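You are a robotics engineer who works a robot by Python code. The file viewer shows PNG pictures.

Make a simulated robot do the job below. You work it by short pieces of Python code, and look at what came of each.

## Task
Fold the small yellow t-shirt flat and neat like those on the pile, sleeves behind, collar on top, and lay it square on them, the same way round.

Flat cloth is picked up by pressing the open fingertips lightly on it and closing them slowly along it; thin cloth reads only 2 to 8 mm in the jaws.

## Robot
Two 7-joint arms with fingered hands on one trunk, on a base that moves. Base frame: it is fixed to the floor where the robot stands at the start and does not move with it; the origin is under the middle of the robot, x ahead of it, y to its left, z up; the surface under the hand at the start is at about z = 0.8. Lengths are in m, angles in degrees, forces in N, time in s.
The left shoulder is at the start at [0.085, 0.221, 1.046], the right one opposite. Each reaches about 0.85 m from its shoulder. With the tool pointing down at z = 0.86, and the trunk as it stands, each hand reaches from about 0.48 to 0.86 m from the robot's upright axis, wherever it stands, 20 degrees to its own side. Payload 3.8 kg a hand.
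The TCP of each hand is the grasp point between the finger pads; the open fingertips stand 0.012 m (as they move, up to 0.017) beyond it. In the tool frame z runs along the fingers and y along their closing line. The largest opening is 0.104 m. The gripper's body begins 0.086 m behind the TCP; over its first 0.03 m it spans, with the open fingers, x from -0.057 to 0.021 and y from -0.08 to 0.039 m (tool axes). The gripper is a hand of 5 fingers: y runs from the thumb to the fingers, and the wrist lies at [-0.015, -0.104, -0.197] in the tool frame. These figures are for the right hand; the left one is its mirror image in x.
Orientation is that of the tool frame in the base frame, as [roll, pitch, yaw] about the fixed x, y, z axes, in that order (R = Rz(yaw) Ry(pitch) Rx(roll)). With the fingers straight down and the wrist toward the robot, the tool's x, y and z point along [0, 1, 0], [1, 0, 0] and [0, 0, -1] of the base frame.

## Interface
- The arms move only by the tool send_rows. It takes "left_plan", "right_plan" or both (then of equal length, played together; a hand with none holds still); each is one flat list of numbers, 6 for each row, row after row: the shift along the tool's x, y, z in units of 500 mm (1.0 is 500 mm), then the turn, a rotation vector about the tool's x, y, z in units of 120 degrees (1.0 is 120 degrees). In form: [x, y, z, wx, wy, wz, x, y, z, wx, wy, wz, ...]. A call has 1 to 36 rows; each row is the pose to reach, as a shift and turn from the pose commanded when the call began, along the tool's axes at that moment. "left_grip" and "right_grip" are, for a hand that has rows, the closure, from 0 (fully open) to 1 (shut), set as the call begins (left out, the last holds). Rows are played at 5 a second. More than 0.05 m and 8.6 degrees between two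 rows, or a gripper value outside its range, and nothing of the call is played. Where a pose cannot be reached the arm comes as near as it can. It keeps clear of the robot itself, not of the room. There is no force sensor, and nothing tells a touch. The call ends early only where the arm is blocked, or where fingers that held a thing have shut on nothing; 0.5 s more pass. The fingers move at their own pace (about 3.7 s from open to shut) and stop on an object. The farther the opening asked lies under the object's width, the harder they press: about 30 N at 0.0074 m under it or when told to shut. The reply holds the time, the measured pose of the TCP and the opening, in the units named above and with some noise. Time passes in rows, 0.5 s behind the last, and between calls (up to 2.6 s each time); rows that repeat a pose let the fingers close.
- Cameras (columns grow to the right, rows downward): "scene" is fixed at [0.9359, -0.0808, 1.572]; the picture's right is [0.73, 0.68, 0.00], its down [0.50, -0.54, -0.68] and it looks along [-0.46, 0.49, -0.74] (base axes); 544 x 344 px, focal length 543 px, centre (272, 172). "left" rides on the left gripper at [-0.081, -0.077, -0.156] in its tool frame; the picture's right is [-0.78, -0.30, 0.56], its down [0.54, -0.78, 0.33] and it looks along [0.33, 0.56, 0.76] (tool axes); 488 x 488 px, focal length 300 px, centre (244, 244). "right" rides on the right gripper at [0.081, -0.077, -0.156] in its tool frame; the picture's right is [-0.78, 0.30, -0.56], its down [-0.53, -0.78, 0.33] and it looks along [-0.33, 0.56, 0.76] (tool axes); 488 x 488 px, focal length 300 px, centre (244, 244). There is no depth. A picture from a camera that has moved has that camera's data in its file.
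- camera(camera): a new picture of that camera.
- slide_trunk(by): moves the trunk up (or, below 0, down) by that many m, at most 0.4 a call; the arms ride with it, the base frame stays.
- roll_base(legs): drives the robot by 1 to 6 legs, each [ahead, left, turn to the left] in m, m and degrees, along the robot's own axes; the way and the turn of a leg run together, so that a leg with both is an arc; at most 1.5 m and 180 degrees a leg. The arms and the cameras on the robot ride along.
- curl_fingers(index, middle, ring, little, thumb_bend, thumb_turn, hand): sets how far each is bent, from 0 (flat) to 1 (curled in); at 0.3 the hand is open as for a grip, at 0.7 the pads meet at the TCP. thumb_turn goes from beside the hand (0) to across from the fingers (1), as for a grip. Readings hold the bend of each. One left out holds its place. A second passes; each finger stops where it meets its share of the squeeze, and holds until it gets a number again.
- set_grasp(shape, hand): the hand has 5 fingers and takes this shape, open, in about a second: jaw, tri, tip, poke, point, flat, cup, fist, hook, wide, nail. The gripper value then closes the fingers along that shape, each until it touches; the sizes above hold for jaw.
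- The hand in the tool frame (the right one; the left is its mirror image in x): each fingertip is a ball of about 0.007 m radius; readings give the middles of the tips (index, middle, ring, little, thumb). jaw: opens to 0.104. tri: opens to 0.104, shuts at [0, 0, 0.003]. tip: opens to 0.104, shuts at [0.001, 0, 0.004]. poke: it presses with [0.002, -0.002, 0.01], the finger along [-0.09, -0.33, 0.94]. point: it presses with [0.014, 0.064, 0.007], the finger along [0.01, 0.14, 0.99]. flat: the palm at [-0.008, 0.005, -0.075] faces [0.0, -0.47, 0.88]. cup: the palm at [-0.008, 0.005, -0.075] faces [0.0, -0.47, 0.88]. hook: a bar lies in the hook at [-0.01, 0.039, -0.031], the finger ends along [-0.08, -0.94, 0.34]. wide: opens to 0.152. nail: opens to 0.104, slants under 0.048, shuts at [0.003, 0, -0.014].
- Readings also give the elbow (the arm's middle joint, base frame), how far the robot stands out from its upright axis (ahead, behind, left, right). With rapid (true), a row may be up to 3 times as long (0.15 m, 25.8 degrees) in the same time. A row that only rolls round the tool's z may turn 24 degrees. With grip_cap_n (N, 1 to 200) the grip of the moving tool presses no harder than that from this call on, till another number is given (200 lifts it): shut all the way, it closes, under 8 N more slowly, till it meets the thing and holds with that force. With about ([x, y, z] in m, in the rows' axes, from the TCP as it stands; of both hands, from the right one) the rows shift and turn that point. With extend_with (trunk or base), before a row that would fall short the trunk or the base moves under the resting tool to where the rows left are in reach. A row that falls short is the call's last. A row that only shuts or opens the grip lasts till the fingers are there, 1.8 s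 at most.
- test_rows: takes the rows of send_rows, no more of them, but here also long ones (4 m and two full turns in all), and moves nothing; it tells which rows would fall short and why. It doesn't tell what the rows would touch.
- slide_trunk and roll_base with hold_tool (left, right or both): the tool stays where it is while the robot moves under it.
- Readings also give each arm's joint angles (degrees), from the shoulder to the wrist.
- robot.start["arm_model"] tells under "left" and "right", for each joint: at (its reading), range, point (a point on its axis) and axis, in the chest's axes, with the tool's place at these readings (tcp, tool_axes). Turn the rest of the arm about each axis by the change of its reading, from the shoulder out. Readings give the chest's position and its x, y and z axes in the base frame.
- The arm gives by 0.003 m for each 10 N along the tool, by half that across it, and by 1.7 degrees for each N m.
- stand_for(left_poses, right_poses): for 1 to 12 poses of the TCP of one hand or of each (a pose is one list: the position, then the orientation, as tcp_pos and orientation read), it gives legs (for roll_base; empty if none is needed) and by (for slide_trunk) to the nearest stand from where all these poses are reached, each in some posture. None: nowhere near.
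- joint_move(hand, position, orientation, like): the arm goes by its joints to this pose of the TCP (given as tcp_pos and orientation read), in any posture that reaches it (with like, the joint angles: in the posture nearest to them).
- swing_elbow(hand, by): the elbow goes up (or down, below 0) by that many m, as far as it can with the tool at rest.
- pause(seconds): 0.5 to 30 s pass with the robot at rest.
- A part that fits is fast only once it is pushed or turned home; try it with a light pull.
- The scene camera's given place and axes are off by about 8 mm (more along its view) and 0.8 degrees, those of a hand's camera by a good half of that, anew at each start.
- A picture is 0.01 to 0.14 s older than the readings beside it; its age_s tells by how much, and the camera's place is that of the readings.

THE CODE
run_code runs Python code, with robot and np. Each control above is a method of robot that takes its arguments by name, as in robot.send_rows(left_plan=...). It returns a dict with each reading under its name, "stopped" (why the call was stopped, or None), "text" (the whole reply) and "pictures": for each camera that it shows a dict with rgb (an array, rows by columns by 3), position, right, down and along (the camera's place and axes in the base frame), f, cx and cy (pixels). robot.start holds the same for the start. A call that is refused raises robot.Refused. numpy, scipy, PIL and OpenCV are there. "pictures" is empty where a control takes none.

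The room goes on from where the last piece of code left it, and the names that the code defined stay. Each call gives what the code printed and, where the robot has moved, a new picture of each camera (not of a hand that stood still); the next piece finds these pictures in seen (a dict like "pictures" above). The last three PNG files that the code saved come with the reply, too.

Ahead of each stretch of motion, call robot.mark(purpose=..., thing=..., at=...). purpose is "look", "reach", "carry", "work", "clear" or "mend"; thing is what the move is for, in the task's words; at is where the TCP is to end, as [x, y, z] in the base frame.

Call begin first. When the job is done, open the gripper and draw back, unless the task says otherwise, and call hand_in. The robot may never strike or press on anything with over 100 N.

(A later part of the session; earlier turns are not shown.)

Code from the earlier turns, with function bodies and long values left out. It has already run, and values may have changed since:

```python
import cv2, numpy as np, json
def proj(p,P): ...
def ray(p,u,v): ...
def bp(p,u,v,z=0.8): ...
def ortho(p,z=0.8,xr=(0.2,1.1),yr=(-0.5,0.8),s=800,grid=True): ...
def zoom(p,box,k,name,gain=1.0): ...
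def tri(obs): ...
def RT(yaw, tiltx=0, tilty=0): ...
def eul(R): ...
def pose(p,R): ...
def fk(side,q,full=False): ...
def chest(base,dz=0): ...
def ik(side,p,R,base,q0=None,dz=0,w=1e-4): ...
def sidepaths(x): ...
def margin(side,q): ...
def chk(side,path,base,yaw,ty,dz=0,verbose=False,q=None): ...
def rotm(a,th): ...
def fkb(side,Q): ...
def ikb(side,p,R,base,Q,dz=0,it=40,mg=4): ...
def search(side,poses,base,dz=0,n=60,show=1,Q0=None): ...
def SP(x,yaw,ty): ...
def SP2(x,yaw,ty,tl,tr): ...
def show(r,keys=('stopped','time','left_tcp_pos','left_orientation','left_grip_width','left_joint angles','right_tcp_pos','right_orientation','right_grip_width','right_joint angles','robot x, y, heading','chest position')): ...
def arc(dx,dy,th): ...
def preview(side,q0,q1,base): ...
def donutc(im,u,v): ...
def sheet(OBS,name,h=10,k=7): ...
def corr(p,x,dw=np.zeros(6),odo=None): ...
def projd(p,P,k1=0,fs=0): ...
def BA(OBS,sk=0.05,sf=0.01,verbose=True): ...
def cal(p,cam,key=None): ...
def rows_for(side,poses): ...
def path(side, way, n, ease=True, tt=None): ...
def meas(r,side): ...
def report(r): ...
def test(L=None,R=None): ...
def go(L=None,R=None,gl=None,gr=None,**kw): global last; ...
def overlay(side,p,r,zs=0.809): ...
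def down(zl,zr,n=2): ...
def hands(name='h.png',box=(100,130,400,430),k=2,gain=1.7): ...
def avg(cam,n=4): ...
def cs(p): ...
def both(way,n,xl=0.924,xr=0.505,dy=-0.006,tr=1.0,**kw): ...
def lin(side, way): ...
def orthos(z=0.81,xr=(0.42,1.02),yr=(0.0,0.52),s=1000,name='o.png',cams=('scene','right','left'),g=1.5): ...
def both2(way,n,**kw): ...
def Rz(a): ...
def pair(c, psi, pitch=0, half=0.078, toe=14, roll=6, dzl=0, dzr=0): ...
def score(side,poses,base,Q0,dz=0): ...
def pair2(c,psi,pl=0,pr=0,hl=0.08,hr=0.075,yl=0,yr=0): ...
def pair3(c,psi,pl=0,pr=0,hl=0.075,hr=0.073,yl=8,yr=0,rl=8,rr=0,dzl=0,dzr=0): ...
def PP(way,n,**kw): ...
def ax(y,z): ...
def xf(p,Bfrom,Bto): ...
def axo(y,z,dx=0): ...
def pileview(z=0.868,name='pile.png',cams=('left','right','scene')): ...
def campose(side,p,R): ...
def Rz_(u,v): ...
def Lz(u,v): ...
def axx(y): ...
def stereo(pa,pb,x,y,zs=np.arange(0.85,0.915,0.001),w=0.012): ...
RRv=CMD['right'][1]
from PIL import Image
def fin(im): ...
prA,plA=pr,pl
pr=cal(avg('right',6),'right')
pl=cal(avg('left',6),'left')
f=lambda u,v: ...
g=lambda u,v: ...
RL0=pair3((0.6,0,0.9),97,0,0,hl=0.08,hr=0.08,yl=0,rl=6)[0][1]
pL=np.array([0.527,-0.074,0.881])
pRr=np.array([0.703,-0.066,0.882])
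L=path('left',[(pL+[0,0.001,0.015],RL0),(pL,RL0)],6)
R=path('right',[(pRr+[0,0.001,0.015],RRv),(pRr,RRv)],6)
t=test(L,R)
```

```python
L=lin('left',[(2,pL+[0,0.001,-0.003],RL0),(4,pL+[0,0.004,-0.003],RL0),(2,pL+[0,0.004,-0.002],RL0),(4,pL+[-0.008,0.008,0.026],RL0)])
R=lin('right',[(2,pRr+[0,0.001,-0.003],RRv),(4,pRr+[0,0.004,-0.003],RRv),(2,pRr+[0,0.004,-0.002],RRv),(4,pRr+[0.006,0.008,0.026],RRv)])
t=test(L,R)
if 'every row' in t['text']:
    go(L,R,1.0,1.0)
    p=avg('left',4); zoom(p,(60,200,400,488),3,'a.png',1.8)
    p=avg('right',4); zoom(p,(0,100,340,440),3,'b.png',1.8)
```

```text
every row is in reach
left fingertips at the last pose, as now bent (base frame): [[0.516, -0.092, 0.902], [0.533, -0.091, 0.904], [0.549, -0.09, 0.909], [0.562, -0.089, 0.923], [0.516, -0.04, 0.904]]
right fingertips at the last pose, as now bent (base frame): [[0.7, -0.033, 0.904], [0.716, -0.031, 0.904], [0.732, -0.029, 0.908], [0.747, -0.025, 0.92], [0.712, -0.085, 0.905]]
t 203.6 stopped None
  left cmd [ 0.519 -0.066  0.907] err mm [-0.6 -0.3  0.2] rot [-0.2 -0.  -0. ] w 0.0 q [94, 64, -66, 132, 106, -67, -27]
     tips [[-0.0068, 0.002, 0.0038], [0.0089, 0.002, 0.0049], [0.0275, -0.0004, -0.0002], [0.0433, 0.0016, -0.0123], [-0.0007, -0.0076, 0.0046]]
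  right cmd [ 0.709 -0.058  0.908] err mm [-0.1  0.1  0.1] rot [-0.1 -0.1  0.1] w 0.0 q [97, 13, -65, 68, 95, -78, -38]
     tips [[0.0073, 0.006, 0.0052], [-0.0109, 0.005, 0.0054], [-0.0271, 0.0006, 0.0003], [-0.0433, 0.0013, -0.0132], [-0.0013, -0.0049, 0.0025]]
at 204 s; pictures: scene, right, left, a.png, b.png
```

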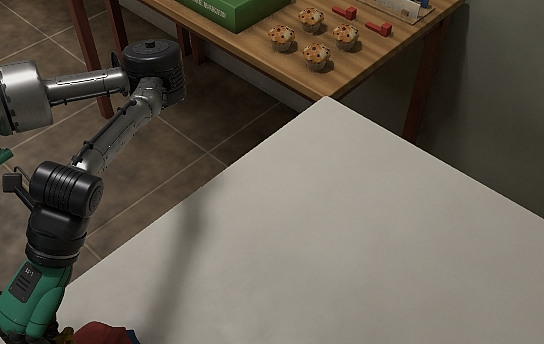

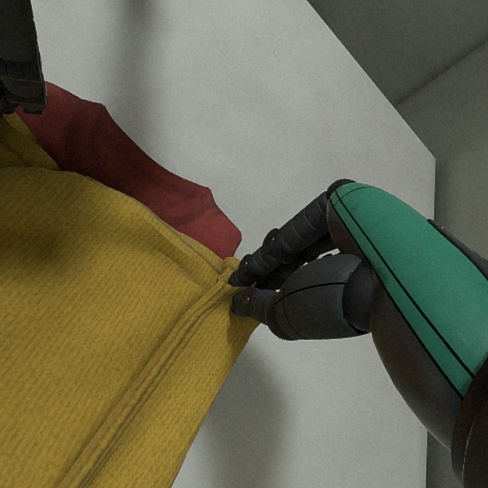

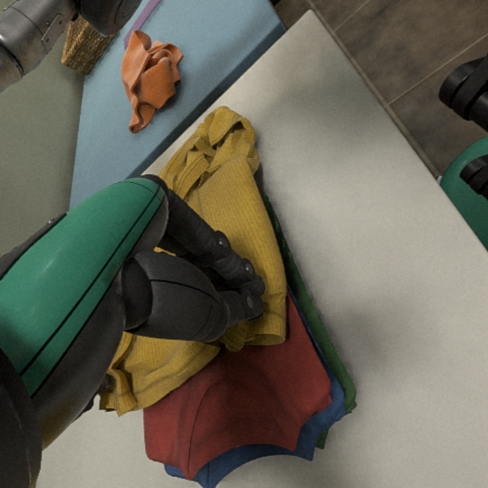

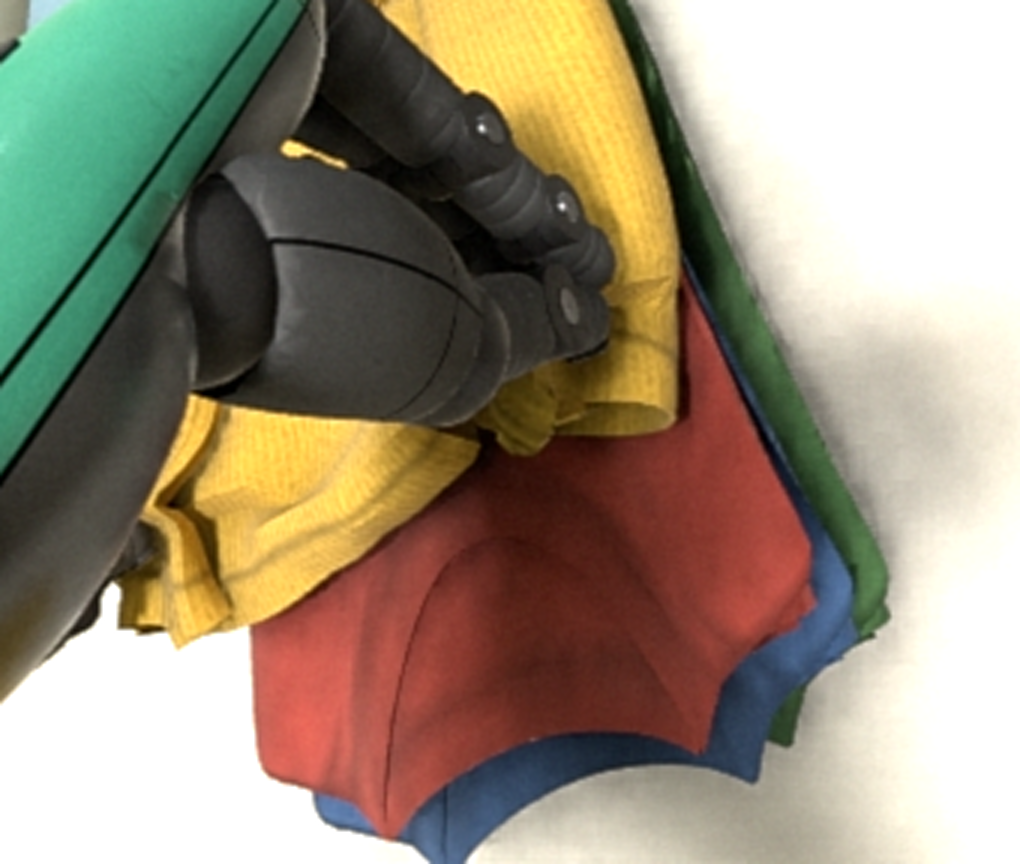

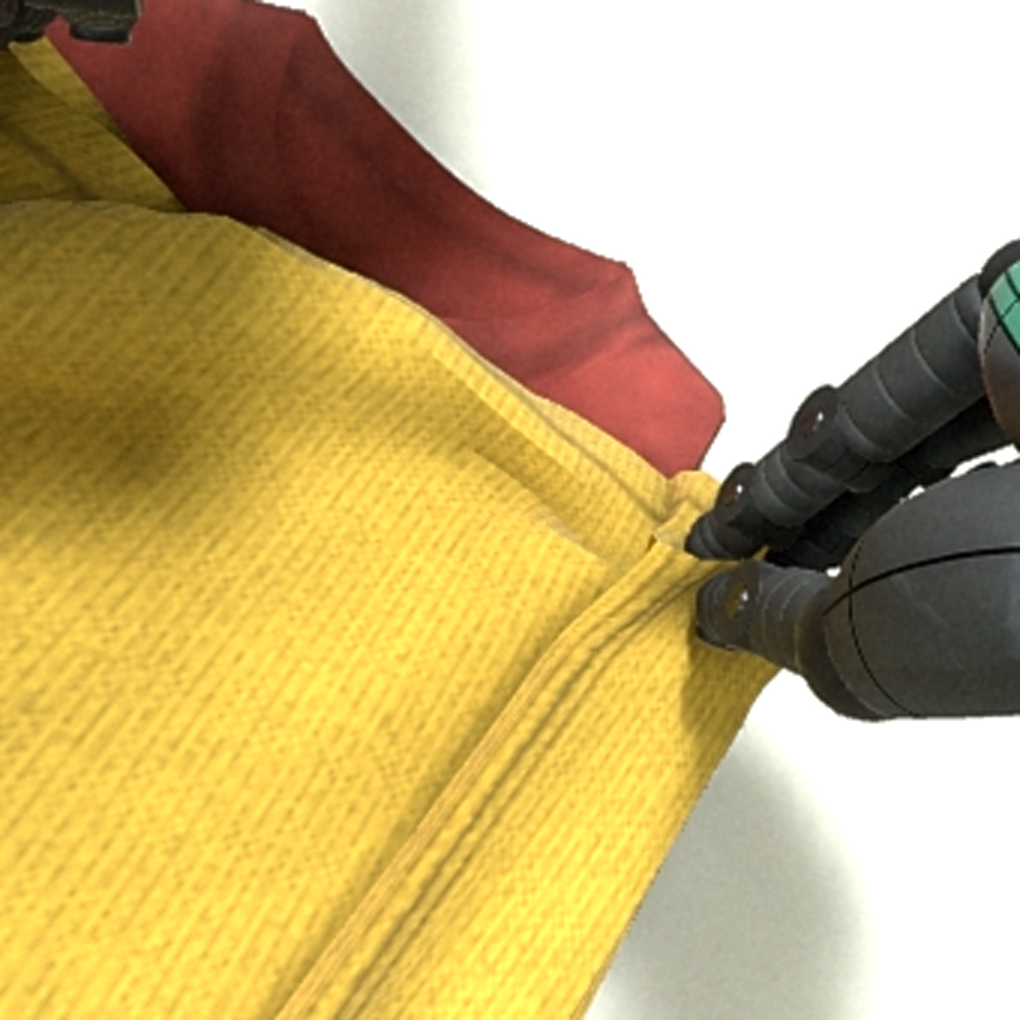

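```python
L=path('left',[((0.497,-0.052,0.922),RL0),((0.480,-0.036,0.918),RL0)],8)
R=path('right',[((0.724,-0.036,0.922),RRv),((0.735,-0.010,0.918),RRv)],8)
t=test(L,R)
if 'every row' in t['text']:
    robot.mark(purpose='mend',thing='smooth the hem of the yellow t-shirt and refold its side flaps',at=[0.607,-0.023,0.918])
    go(L,R)
    p=avg('left',4); zoom(p,(60,200,400,488),3,'a.png',1.8)
    p=avg('right',4); zoom(p,(0,100,340,440),3,'b.png',1.8)
    pileview(0.865,cams=('left','right'))
```

```text
every row is in reach
left fingertips at the last pose, as now bent (base frame): [[0.473, -0.039, 0.913], [0.489, -0.037, 0.914], [0.506, -0.033, 0.921], [0.521, -0.033, 0.934], [0.479, -0.028, 0.914]]
right fingertips at the last pose, as now bent (base frame): [[0.727, -0.005, 0.913], [0.745, -0.004, 0.913], [0.761, -0.007, 0.918], [0.777, -0.004, 0.931], [0.736, -0.015, 0.915]]
t 206.3 stopped None
  left cmd [ 0.48  -0.036  0.918] err mm [-0.4 -0.4  0. ] rot [-0.   0.2  0. ] w 0.0 q [93, 75, -62, 138, 113, -68, -31]
     tips [[-0.0068, 0.002, 0.0038], [0.0089, 0.002, 0.0049], [0.0275, -0.0004, -0.0002], [0.0433, 0.0016, -0.0123], [-0.0007, -0.0076, 0.0046]]
  right cmd [ 0.735 -0.01   0.918] err mm [-0.3 -0.6 -0.1] rot [-0.2 -0.1  0.1] w 0.0 q [102, -1, -64, 46, 95, -79, -45]
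     tips [[0.0073, 0.006, 0.0052], [-0.0109, 0.005, 0.0054], [-0.0271, 0.0006, 0.0003], [-0.0433, 0.0013, -0.0132], [-0.0013, -0.0049, 0.0025]]
at 207 s; pictures: scene, right, left, a.png, b.png, pile.png
```

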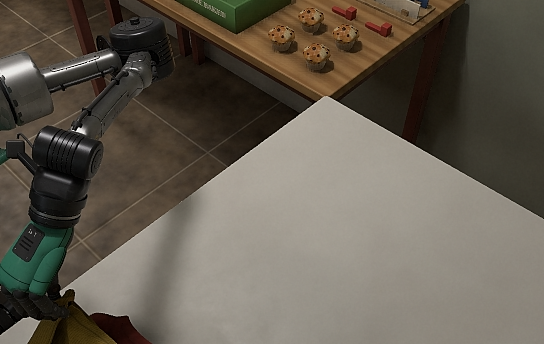

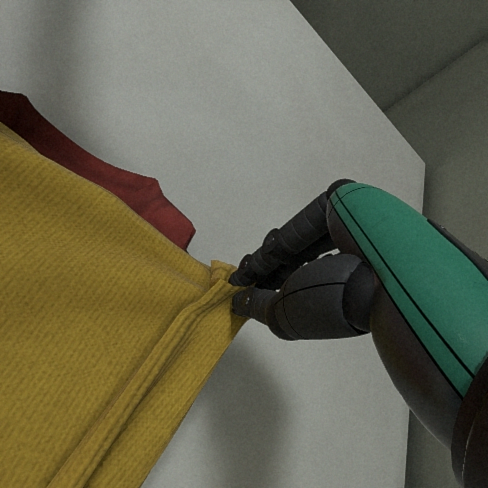

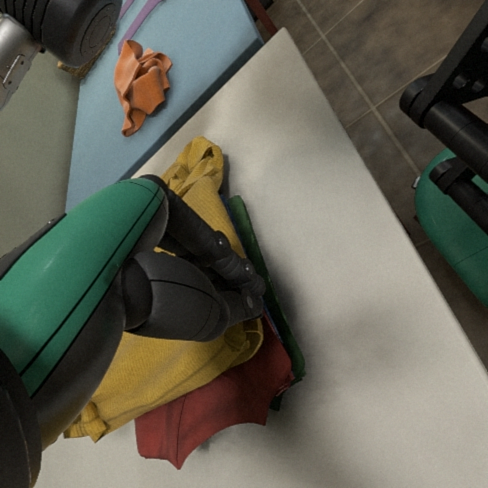

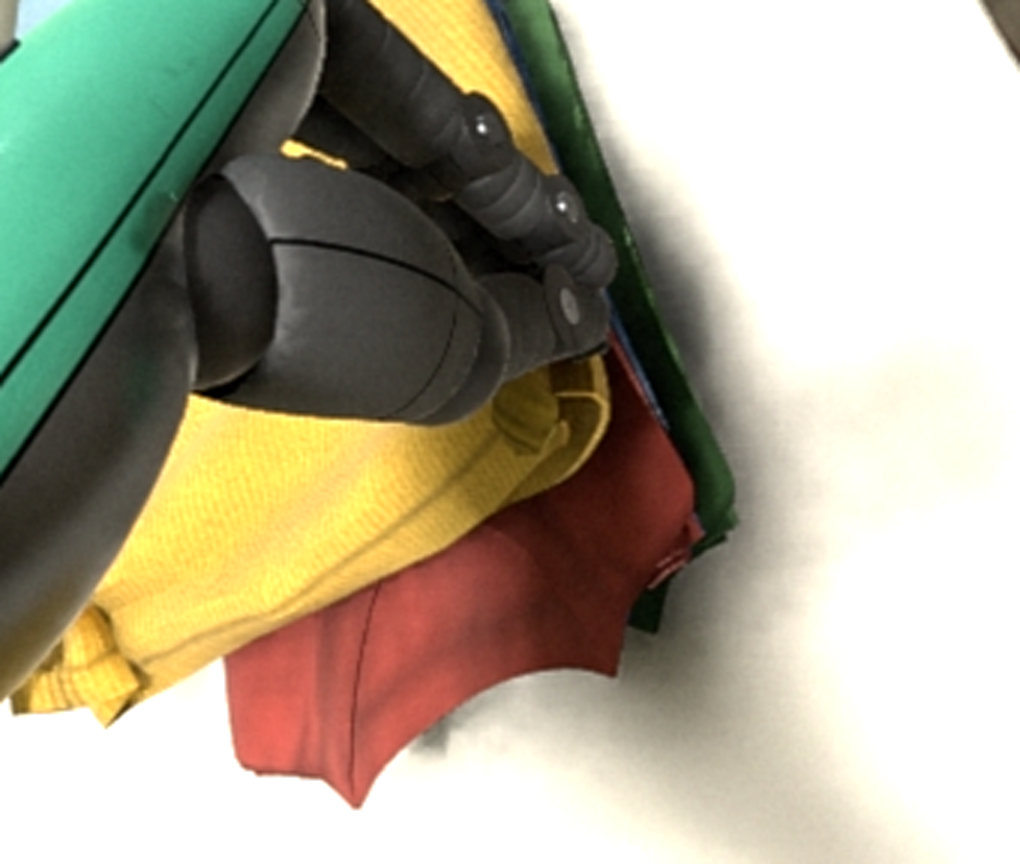

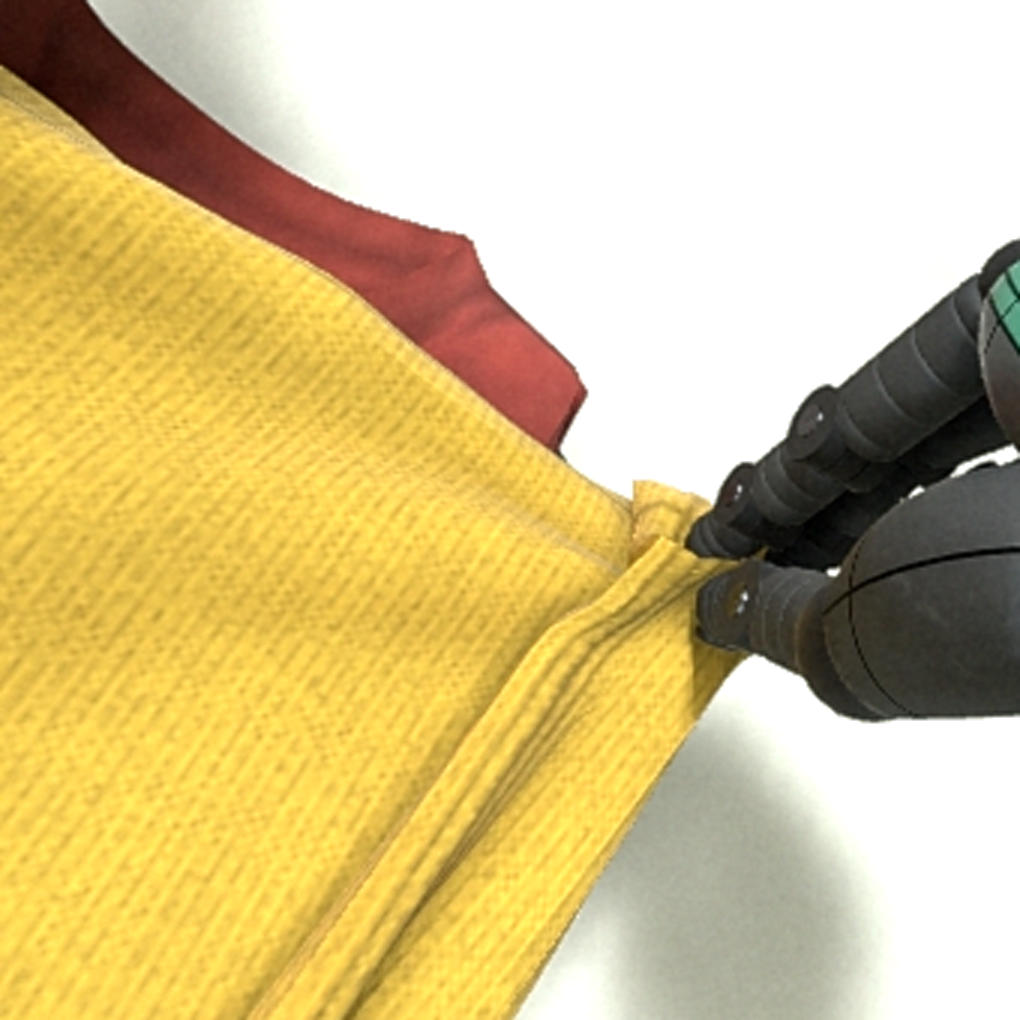

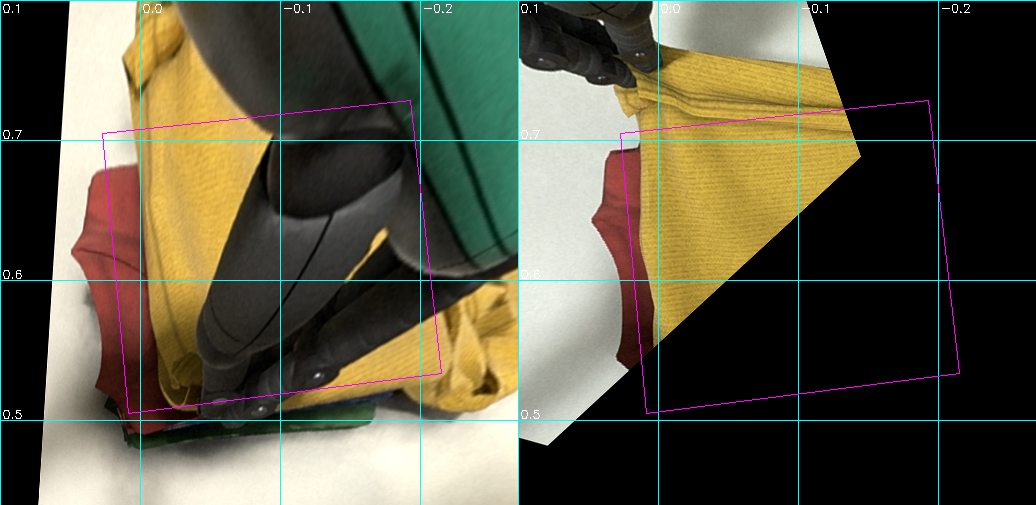

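```python
pr=cal(avg('right',6),'right'); pL_=avg('left',6); pl=cal(pL_,'left'); ps=cs(avg('scene',6))
f=lambda u,v:(60+u/3,200+v/3); g=lambda u,v:(u/3,100+v/3)
print('red tip far',tri([(pl,*f(357,806)),(pr,*g(472,238))]))
print('red tip near',tri([(pl,*f(616,676)),(pr,*g(70,-22))]))
print('red corner far',tri([(pl,*f(242,766)),(pr,*g(586,390))]))
print('flap inner corner',tri([(pl,*f(107,726)),(pr,*g(634,481))]))
zoom(pL_,(40,360,160,470),8,'a.png',2.0)
zoom(avg('scene',6),(0,270,190,344),6,'c.png',2.5)
zoom(pL_,(140,120,330,420),4,'b.png',2.0)
```

```text
red tip far (array([0.6413, 0.0541, 0.8508]), [array([-2.6,  5. ]), array([-4.3,  2.2])])
red tip near (array([0.5352, 0.0358, 0.852 ]), [array([-1.3,  4.9]), array([-5.1,  1.3])])
red corner far (array([0.6921, 0.0371, 0.855 ]), [array([-2.2,  3.6]), array([-3.5,  1.9])])
flap inner corner (array([0.7129, 0.0124, 0.8861]), [array([ 2.2, -3.2]), array([ 3.4, -2.1])])
at 207 s; pictures: a.png, c.png, b.png
```

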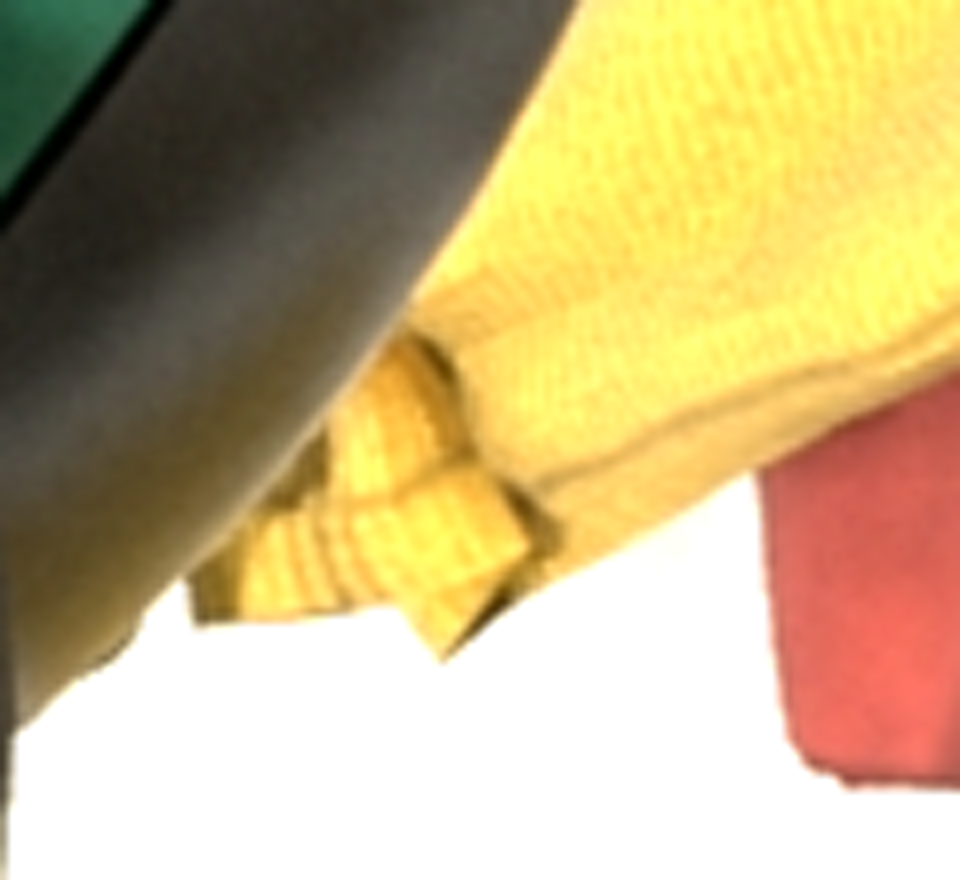

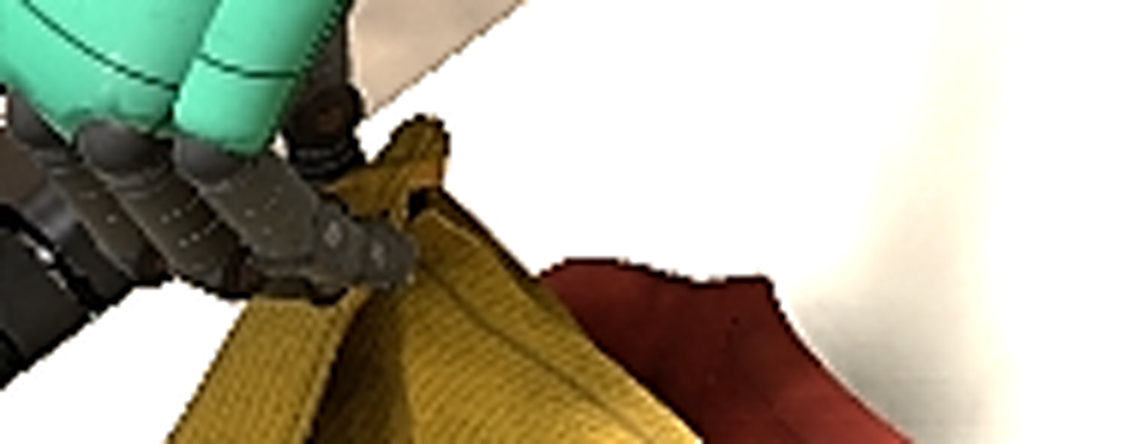

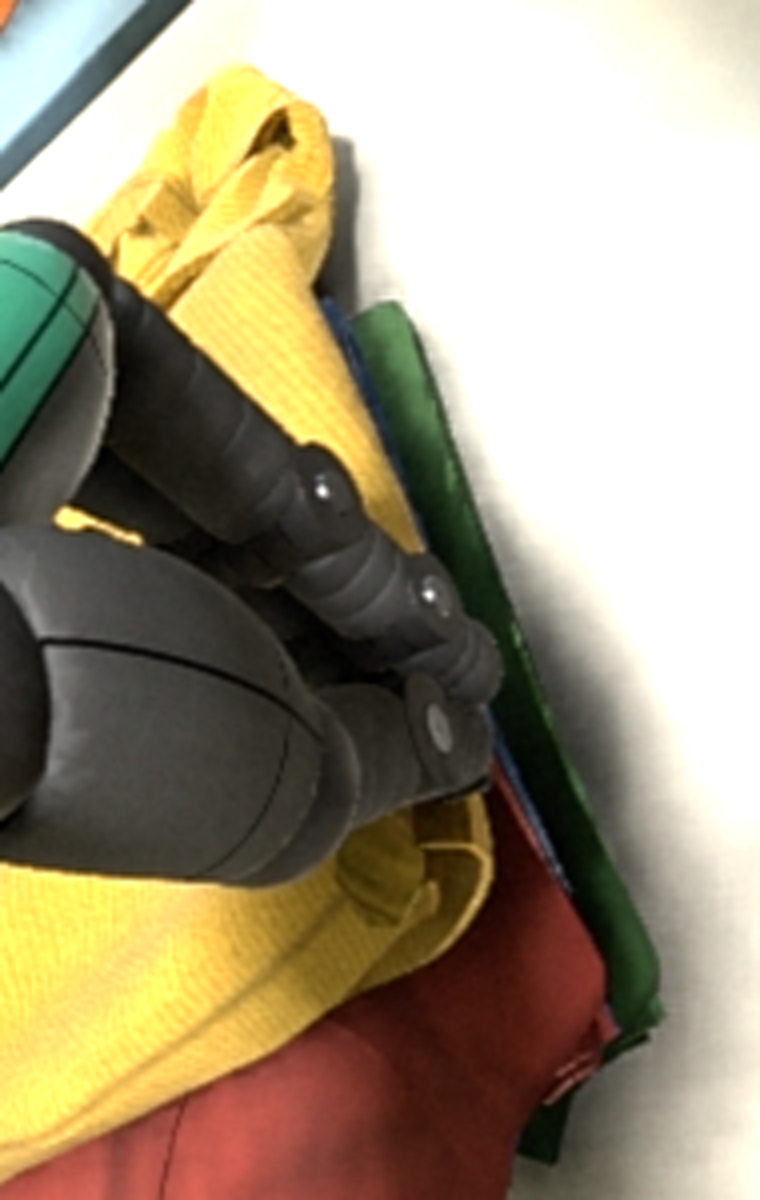

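```python
def RLr(roll,pitch=0): return pair3((0.6,0,0.9),97,pitch,0,hl=0.08,hr=0.08,yl=0,rl=roll)[0][1]
def RRr(roll,pitch=0): return pair3((0.6,0,0.9),97,0,pitch,hl=0.08,hr=0.08,yl=0,rl=0,rr=roll)[1][1]
print(RRr(10)[:,2],RLr(10)[:,2])
L=path('left',[((0.485,-0.050,0.945),RLr(6)),((0.512,-0.044,0.922),RLr(8)),((0.538,-0.040,0.903),RLr(10)),((0.553,-0.040,0.888),RLr(10))],16,tt=[0,0.35,0.6,0.82,1])
R=path('right',[((0.690,-0.026,0.945),RRr(0)),((0.682,-0.020,0.922),RRr(2)),((0.667,-0.020,0.903),RRr(4)),((0.654,-0.022,0.888),RRr(4))],16,tt=[0,0.35,0.6,0.82,1])
t=test(L,R)
```

```text
[-0.17235383 -0.02116239 -0.98480775] [ 0.17235383  0.02116239 -0.98480775]
every row is in reach
left fingertips at the last pose, as now bent (base frame): [[0.547, -0.043, 0.883], [0.563, -0.041, 0.885], [0.579, -0.037, 0.893], [0.593, -0.038, 0.907], [0.552, -0.032, 0.884]]
right fingertips at the last pose, as now bent (base frame): [[0.646, -0.017, 0.884], [0.664, -0.016, 0.882], [0.68, -0.019, 0.886], [0.697, -0.016, 0.898], [0.655, -0.027, 0.885]]
at 207 s; pictures: scene
```

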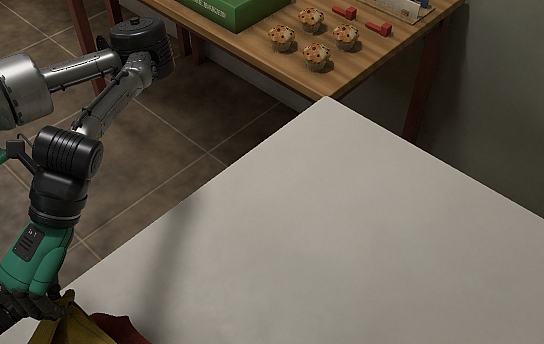

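```python
go(L,R)
p=avg('left',4); zoom(p,(60,200,400,488),3,'a.png',1.8)
p=avg('right',4); zoom(p,(0,100,380,480),3,'b.png',1.8)
pileview(0.872,cams=('left','right'))
```

```text
t 210.2 stopped None
  left cmd [ 0.553 -0.04   0.888] err mm [-0.1 -0.5 -0.2] rot [ 0.1 -0.1 -0.1] w 0.0 q [92, 66, -68, 127, 103, -64, -35]
     tips [[-0.0068, 0.002, 0.0038], [0.0089, 0.002, 0.0049], [0.0275, -0.0004, -0.0002], [0.0433, 0.0016, -0.0123], [-0.0007, -0.0076, 0.0046]]
  right cmd [ 0.654 -0.022  0.888] err mm [-0.1  0.4  0.2] rot [ 0.  -0.3  0.2] w 0.0 q [94, 11, -68, 75, 95, -75, -29]
     tips [[0.0073, 0.006, 0.0052], [-0.0109, 0.005, 0.0054], [-0.0271, 0.0006, 0.0003], [-0.0433, 0.0013, -0.0132], [-0.0013, -0.0049, 0.0025]]
at 211 s; pictures: scene, right, left, a.png, b.png, pile.png
```

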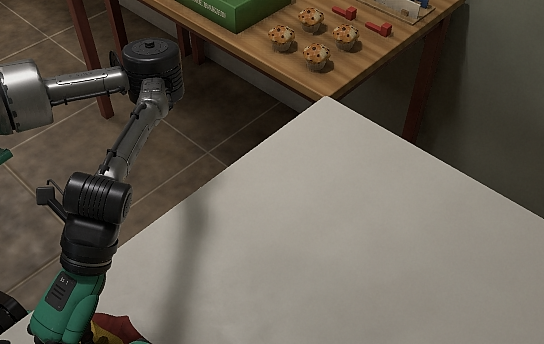

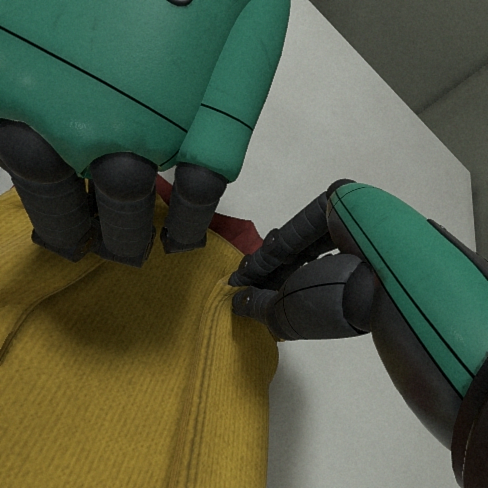

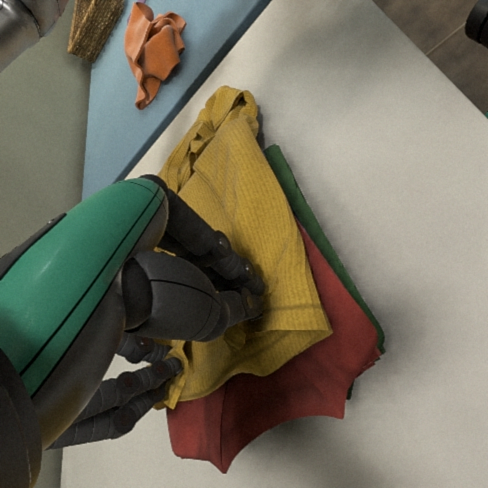

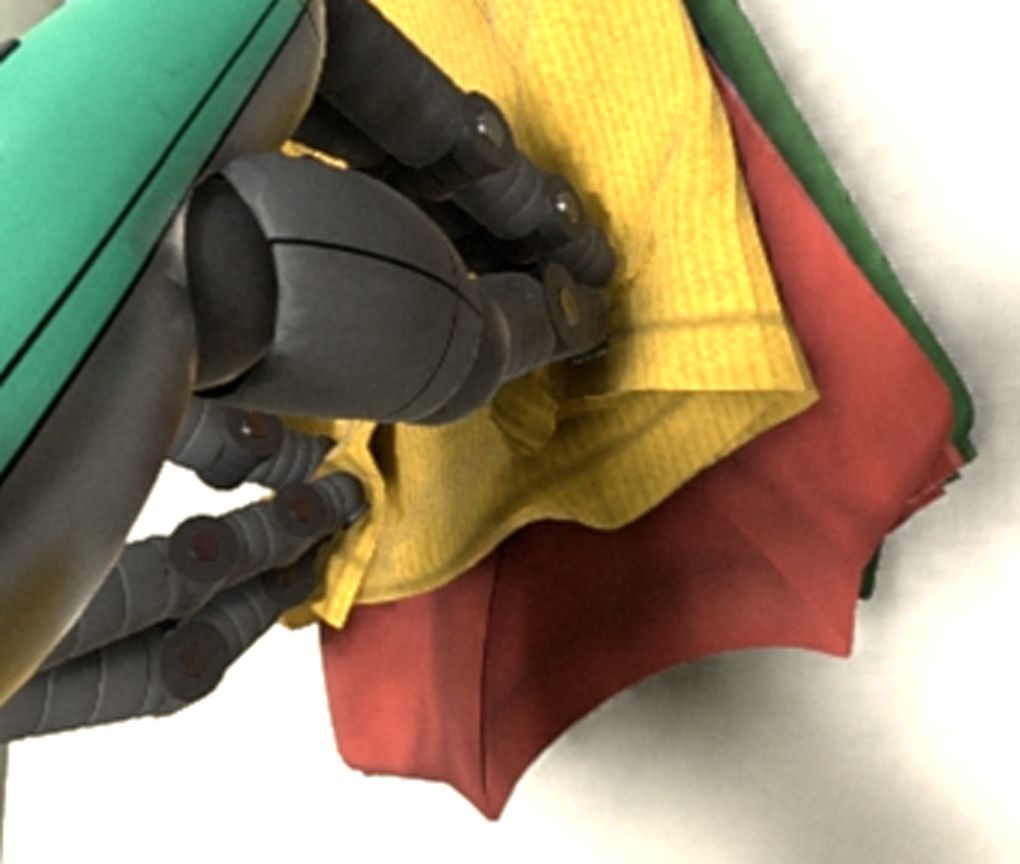

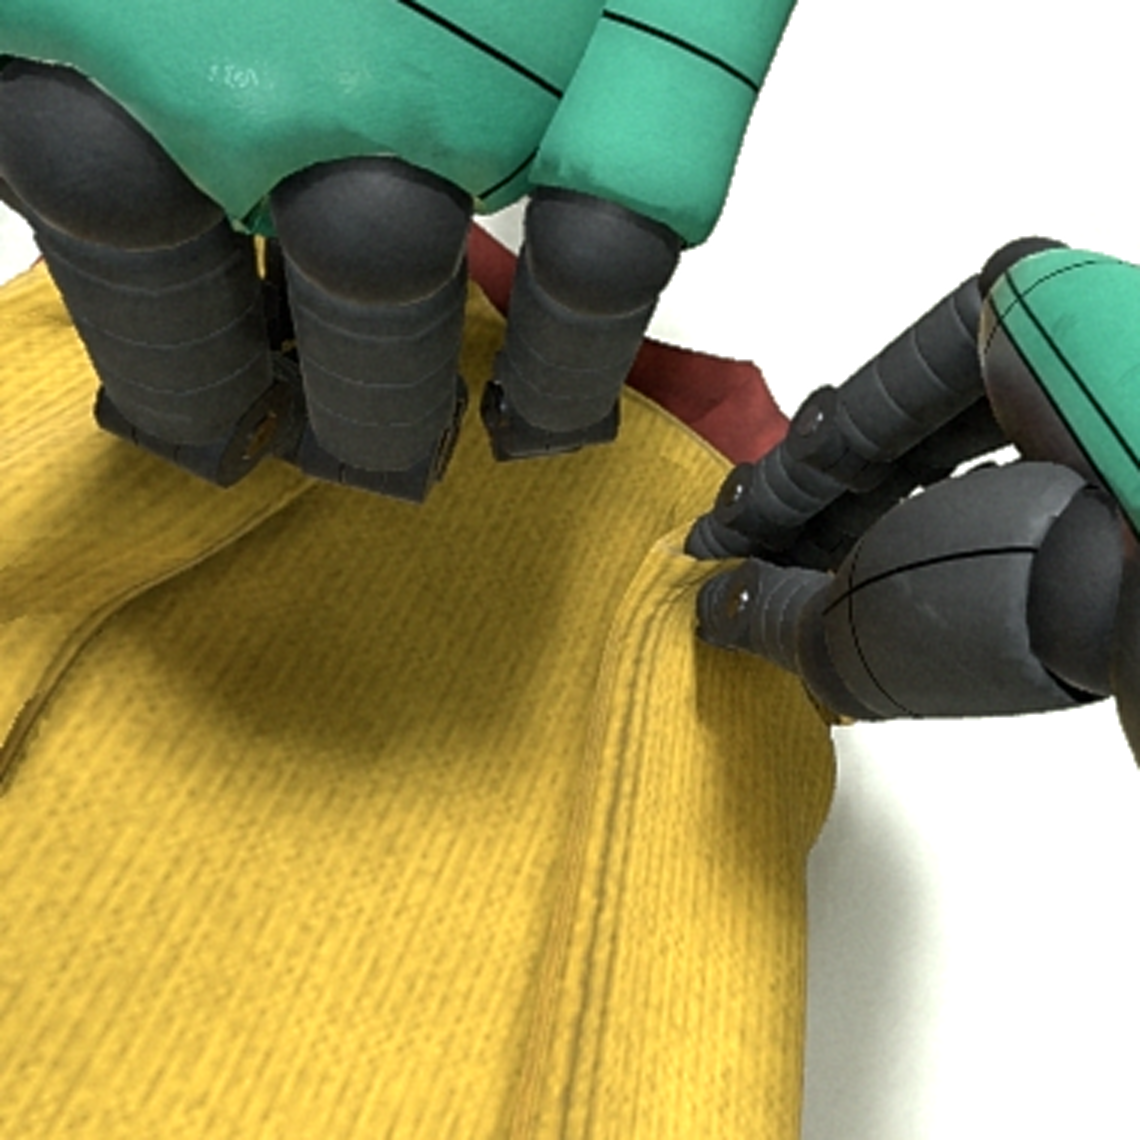

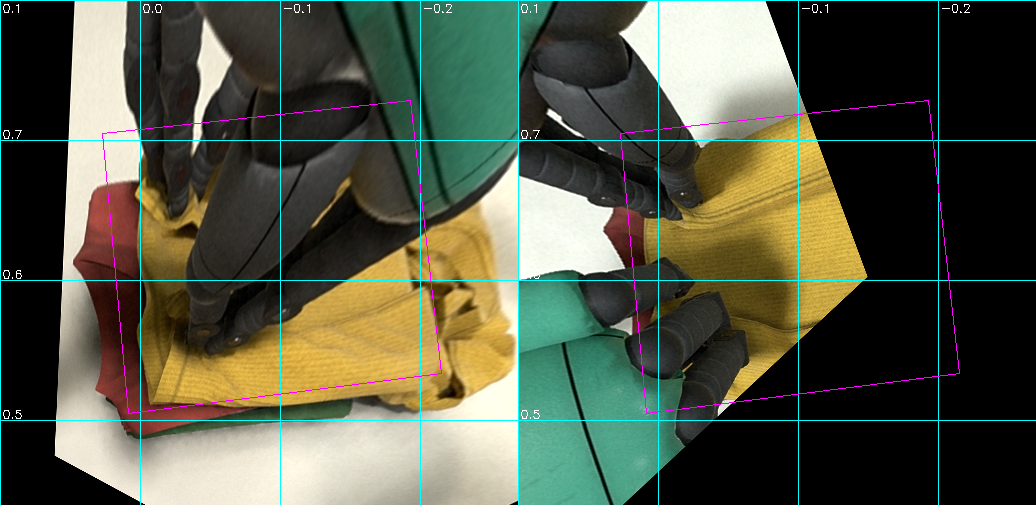

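```python
L=path('left',[((0.552,-0.036,0.892),RLr(10)),((0.535,-0.04,0.925),RLr(8)),((0.50,-0.06,0.965),RLr(4,-8)),((0.50,-0.06,0.965),RLr(4,-8))],20,tt=[0,0.2,0.42,0.75,1])
R=path('right',[((0.688,-0.020,0.908),RRr(6)),((0.668,-0.022,0.924),RRr(12)),((0.638,-0.024,0.915),RRr(16)),((0.636,-0.022,0.888),RRr(12))],20,tt=[0,0.3,0.52,0.76,1])
t=test(L,R)
if 'every row' in t['text']:
    go(L,R,0.6,None)
    p=avg('left',4); zoom(p,(60,200,400,488),3,'a.png',1.8)
    p=avg('right',4); zoom(p,(0,100,380,480),3,'b.png',1.8)
    pileview(0.872,cams=('left','right'))
```

```text
every row is in reach
left fingertips at the last pose, as now bent (base frame): [[0.493, -0.064, 0.961], [0.509, -0.062, 0.961], [0.526, -0.057, 0.967], [0.541, -0.055, 0.98], [0.499, -0.053, 0.96]]
right fingertips at the last pose, as now bent (base frame): [[0.627, -0.017, 0.885], [0.645, -0.016, 0.881], [0.662, -0.019, 0.883], [0.68, -0.016, 0.892], [0.637, -0.027, 0.885]]
t 215.5 stopped None
  left cmd [ 0.5   -0.06   0.965] err mm [-0.3 -1.   0.5] rot [-0.1 -0.   0. ] w 0.0426 q [97, 70, -61, 132, 120, -66, -30]
     tips [[-0.0059, 0.0282, 0.0041], [0.0103, 0.0285, 0.0035], [0.0269, 0.0292, 0.0006], [0.0428, 0.0295, -0.0125], [0.0001, -0.0286, 0.003]]
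  right cmd [ 0.636 -0.022  0.888] err mm [-0.4 -0.1  0.2] rot [-0.2 -0.  -0.1] w 0.0 q [94, 9, -67, 72, 100, -79, -27]
     tips [[0.0073, 0.006, 0.0052], [-0.0109, 0.005, 0.0054], [-0.0271, 0.0006, 0.0003], [-0.0433, 0.0013, -0.0132], [-0.0013, -0.0049, 0.0025]]
at 217 s; pictures: scene, right, left, a.png, b.png, pile.png
```

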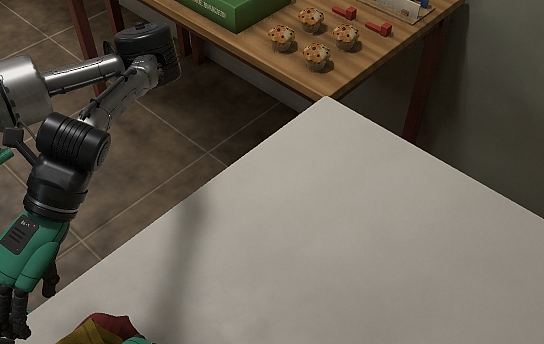

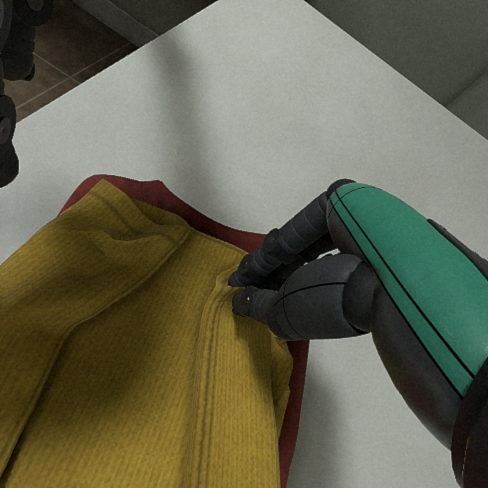

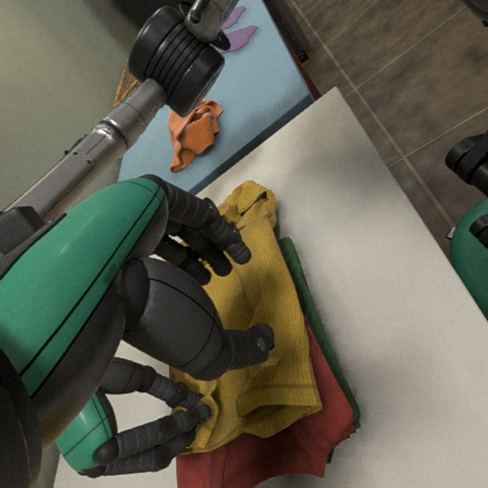

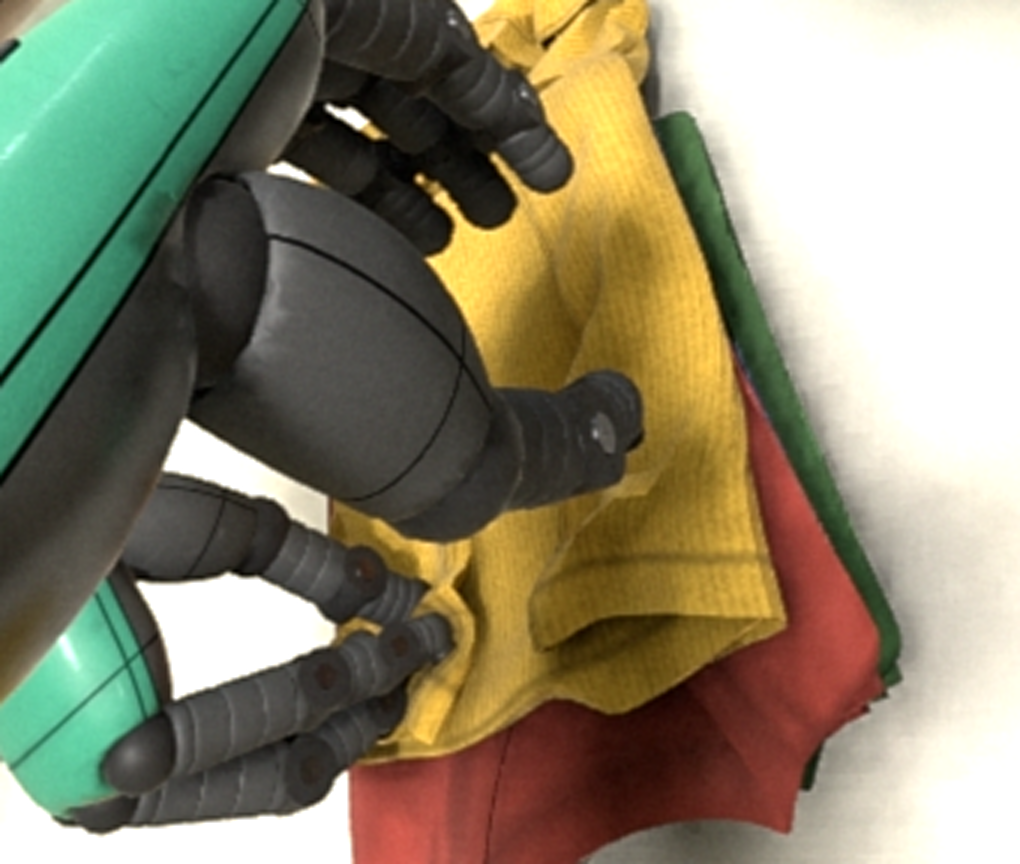

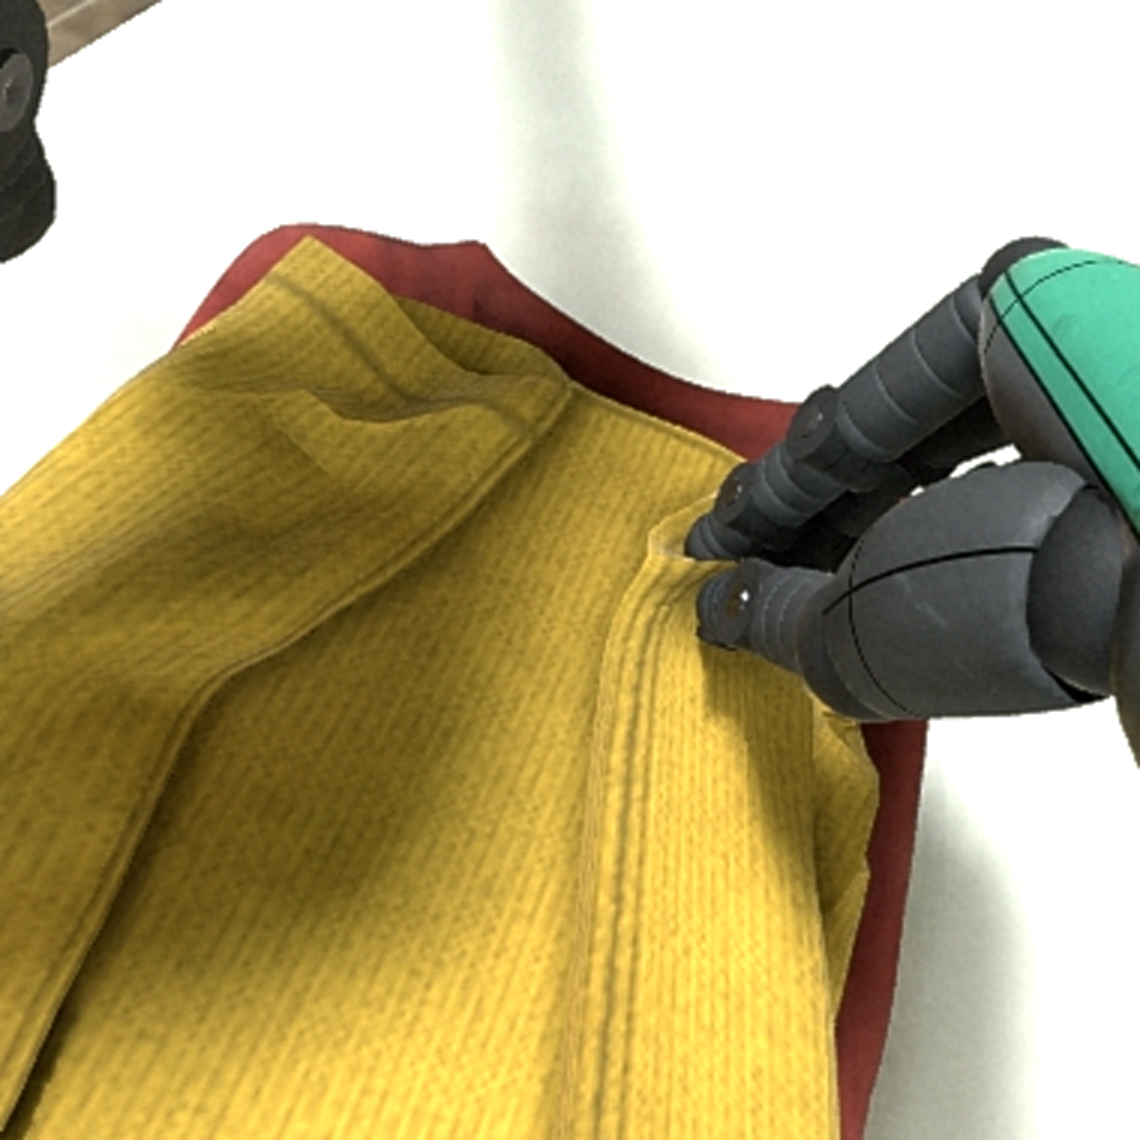

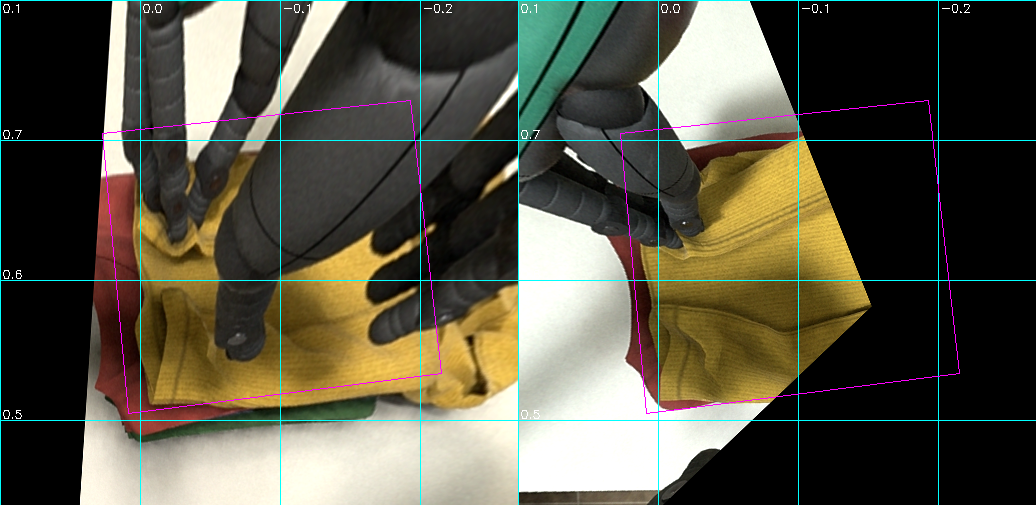

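```python
R=lin('right',[(3,(0.652,-0.019,0.887),RRr(4))])
go(None,R)
R=path('right',[((0.652,-0.015,0.890),RRr(4)),((0.657,-0.02,0.925),RRr(2)),((0.69,-0.14,0.965),RRr(0,2)),((0.72,-0.275,0.955),RRr(0,8))],20,tt=[0,0.2,0.4,0.68,1])
L=path('left',[((0.51,-0.10,0.968),RLr(5,-8)),((0.552,-0.295,0.955),RLr(6,-8))],20,tt=[0,0.35,1])
t=test(L,R)
if 'every row' in t['text']:
    robot.mark(purpose='mend',thing='unfold the collar band of the yellow t-shirt',at=[0.636,-0.285,0.955])
    go(L,R,0.6,0.6)
    p=avg('left',4); zoom(p,(100,220,460,488),3,'a.png',1.8)
    p=avg('right',4); zoom(p,(0,20,340,440),3,'b.png',1.8)
    pr=cal(avg('right',6),'right'); pl=cal(avg('left',6),'left')
    a=ortho(pr,0.868,(0.46,0.80),(-0.44,0.06),2000)*1.8; c=ortho(pl,0.83,(0.46,0.80),(-0.44,0.06),2000)*1.8
    Image.fromarray(np.vstack([fin(a),fin(c)])).save('o1.png')
```

```text
t 217.9 stopped None
  left cmd [ 0.5   -0.06   0.965] err mm [-0.2 -1.   0.2] rot [-0.1 -0.1  0. ] w 0.0426 q [97, 70, -61, 132, 120, -66, -30]
     tips [[-0.0059, 0.0282, 0.0041], [0.0103, 0.0285, 0.0035], [0.0269, 0.0292, 0.0006], [0.0428, 0.0295, -0.0125], [0.0001, -0.0286, 0.003]]
  right cmd [ 0.652 -0.019  0.887] err mm [-0.5 -0.6  0.1] rot [0.1 0.2 0.1] w 0.0 q [94, 11, -68, 75, 95, -75, -28]
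     tips [[0.0073, 0.006, 0.0052], [-0.0109, 0.005, 0.0054], [-0.0271, 0.0006, 0.0003], [-0.0433, 0.0013, -0.0132], [-0.0013, -0.0049, 0.0025]]
every row is in reach
left fingertips at the last pose, as now bent (base frame): [[0.549, -0.324, 0.954], [0.566, -0.322, 0.956], [0.582, -0.321, 0.961], [0.596, -0.318, 0.975], [0.548, -0.267, 0.948]]
right fingertips at the last pose, as now bent (base frame): [[0.712, -0.269, 0.951], [0.73, -0.268, 0.951], [0.747, -0.272, 0.955], [0.763, -0.271, 0.968], [0.721, -0.279, 0.952]]
t 222.7 stopped None
  left cmd [ 0.552 -0.295  0.955] err mm [-0.2 -0.5 -0.5] rot [ 0.2  0.1 -0.2] w 0.0426 q [107, 22, -76, 112, 91, -58, -1]
     tips [[-0.0059, 0.0282, 0.0041], [0.0103, 0.0285, 0.0035], [0.0269, 0.0292, 0.0006], [0.0428, 0.0295, -0.0125], [0.0001, -0.0286, 0.003]]
  right cmd [ 0.72  -0.275  0.955] err mm [-0.1 -0.2 -0.2] rot [-0.2 -0.  -0.1] w 0.042 q [90, 44, -52, 83, 111, -88, -50]
     tips [[0.0064, 0.028, 0.0043], [-0.0115, 0.0286, 0.0035], [-0.0265, 0.0296, 0.0003], [-0.0424, 0.0296, -0.0121], [-0.0002, -0.0285, 0.0031]]
at 223 s; pictures: scene, right, left, a.png, b.png, o1.png
```

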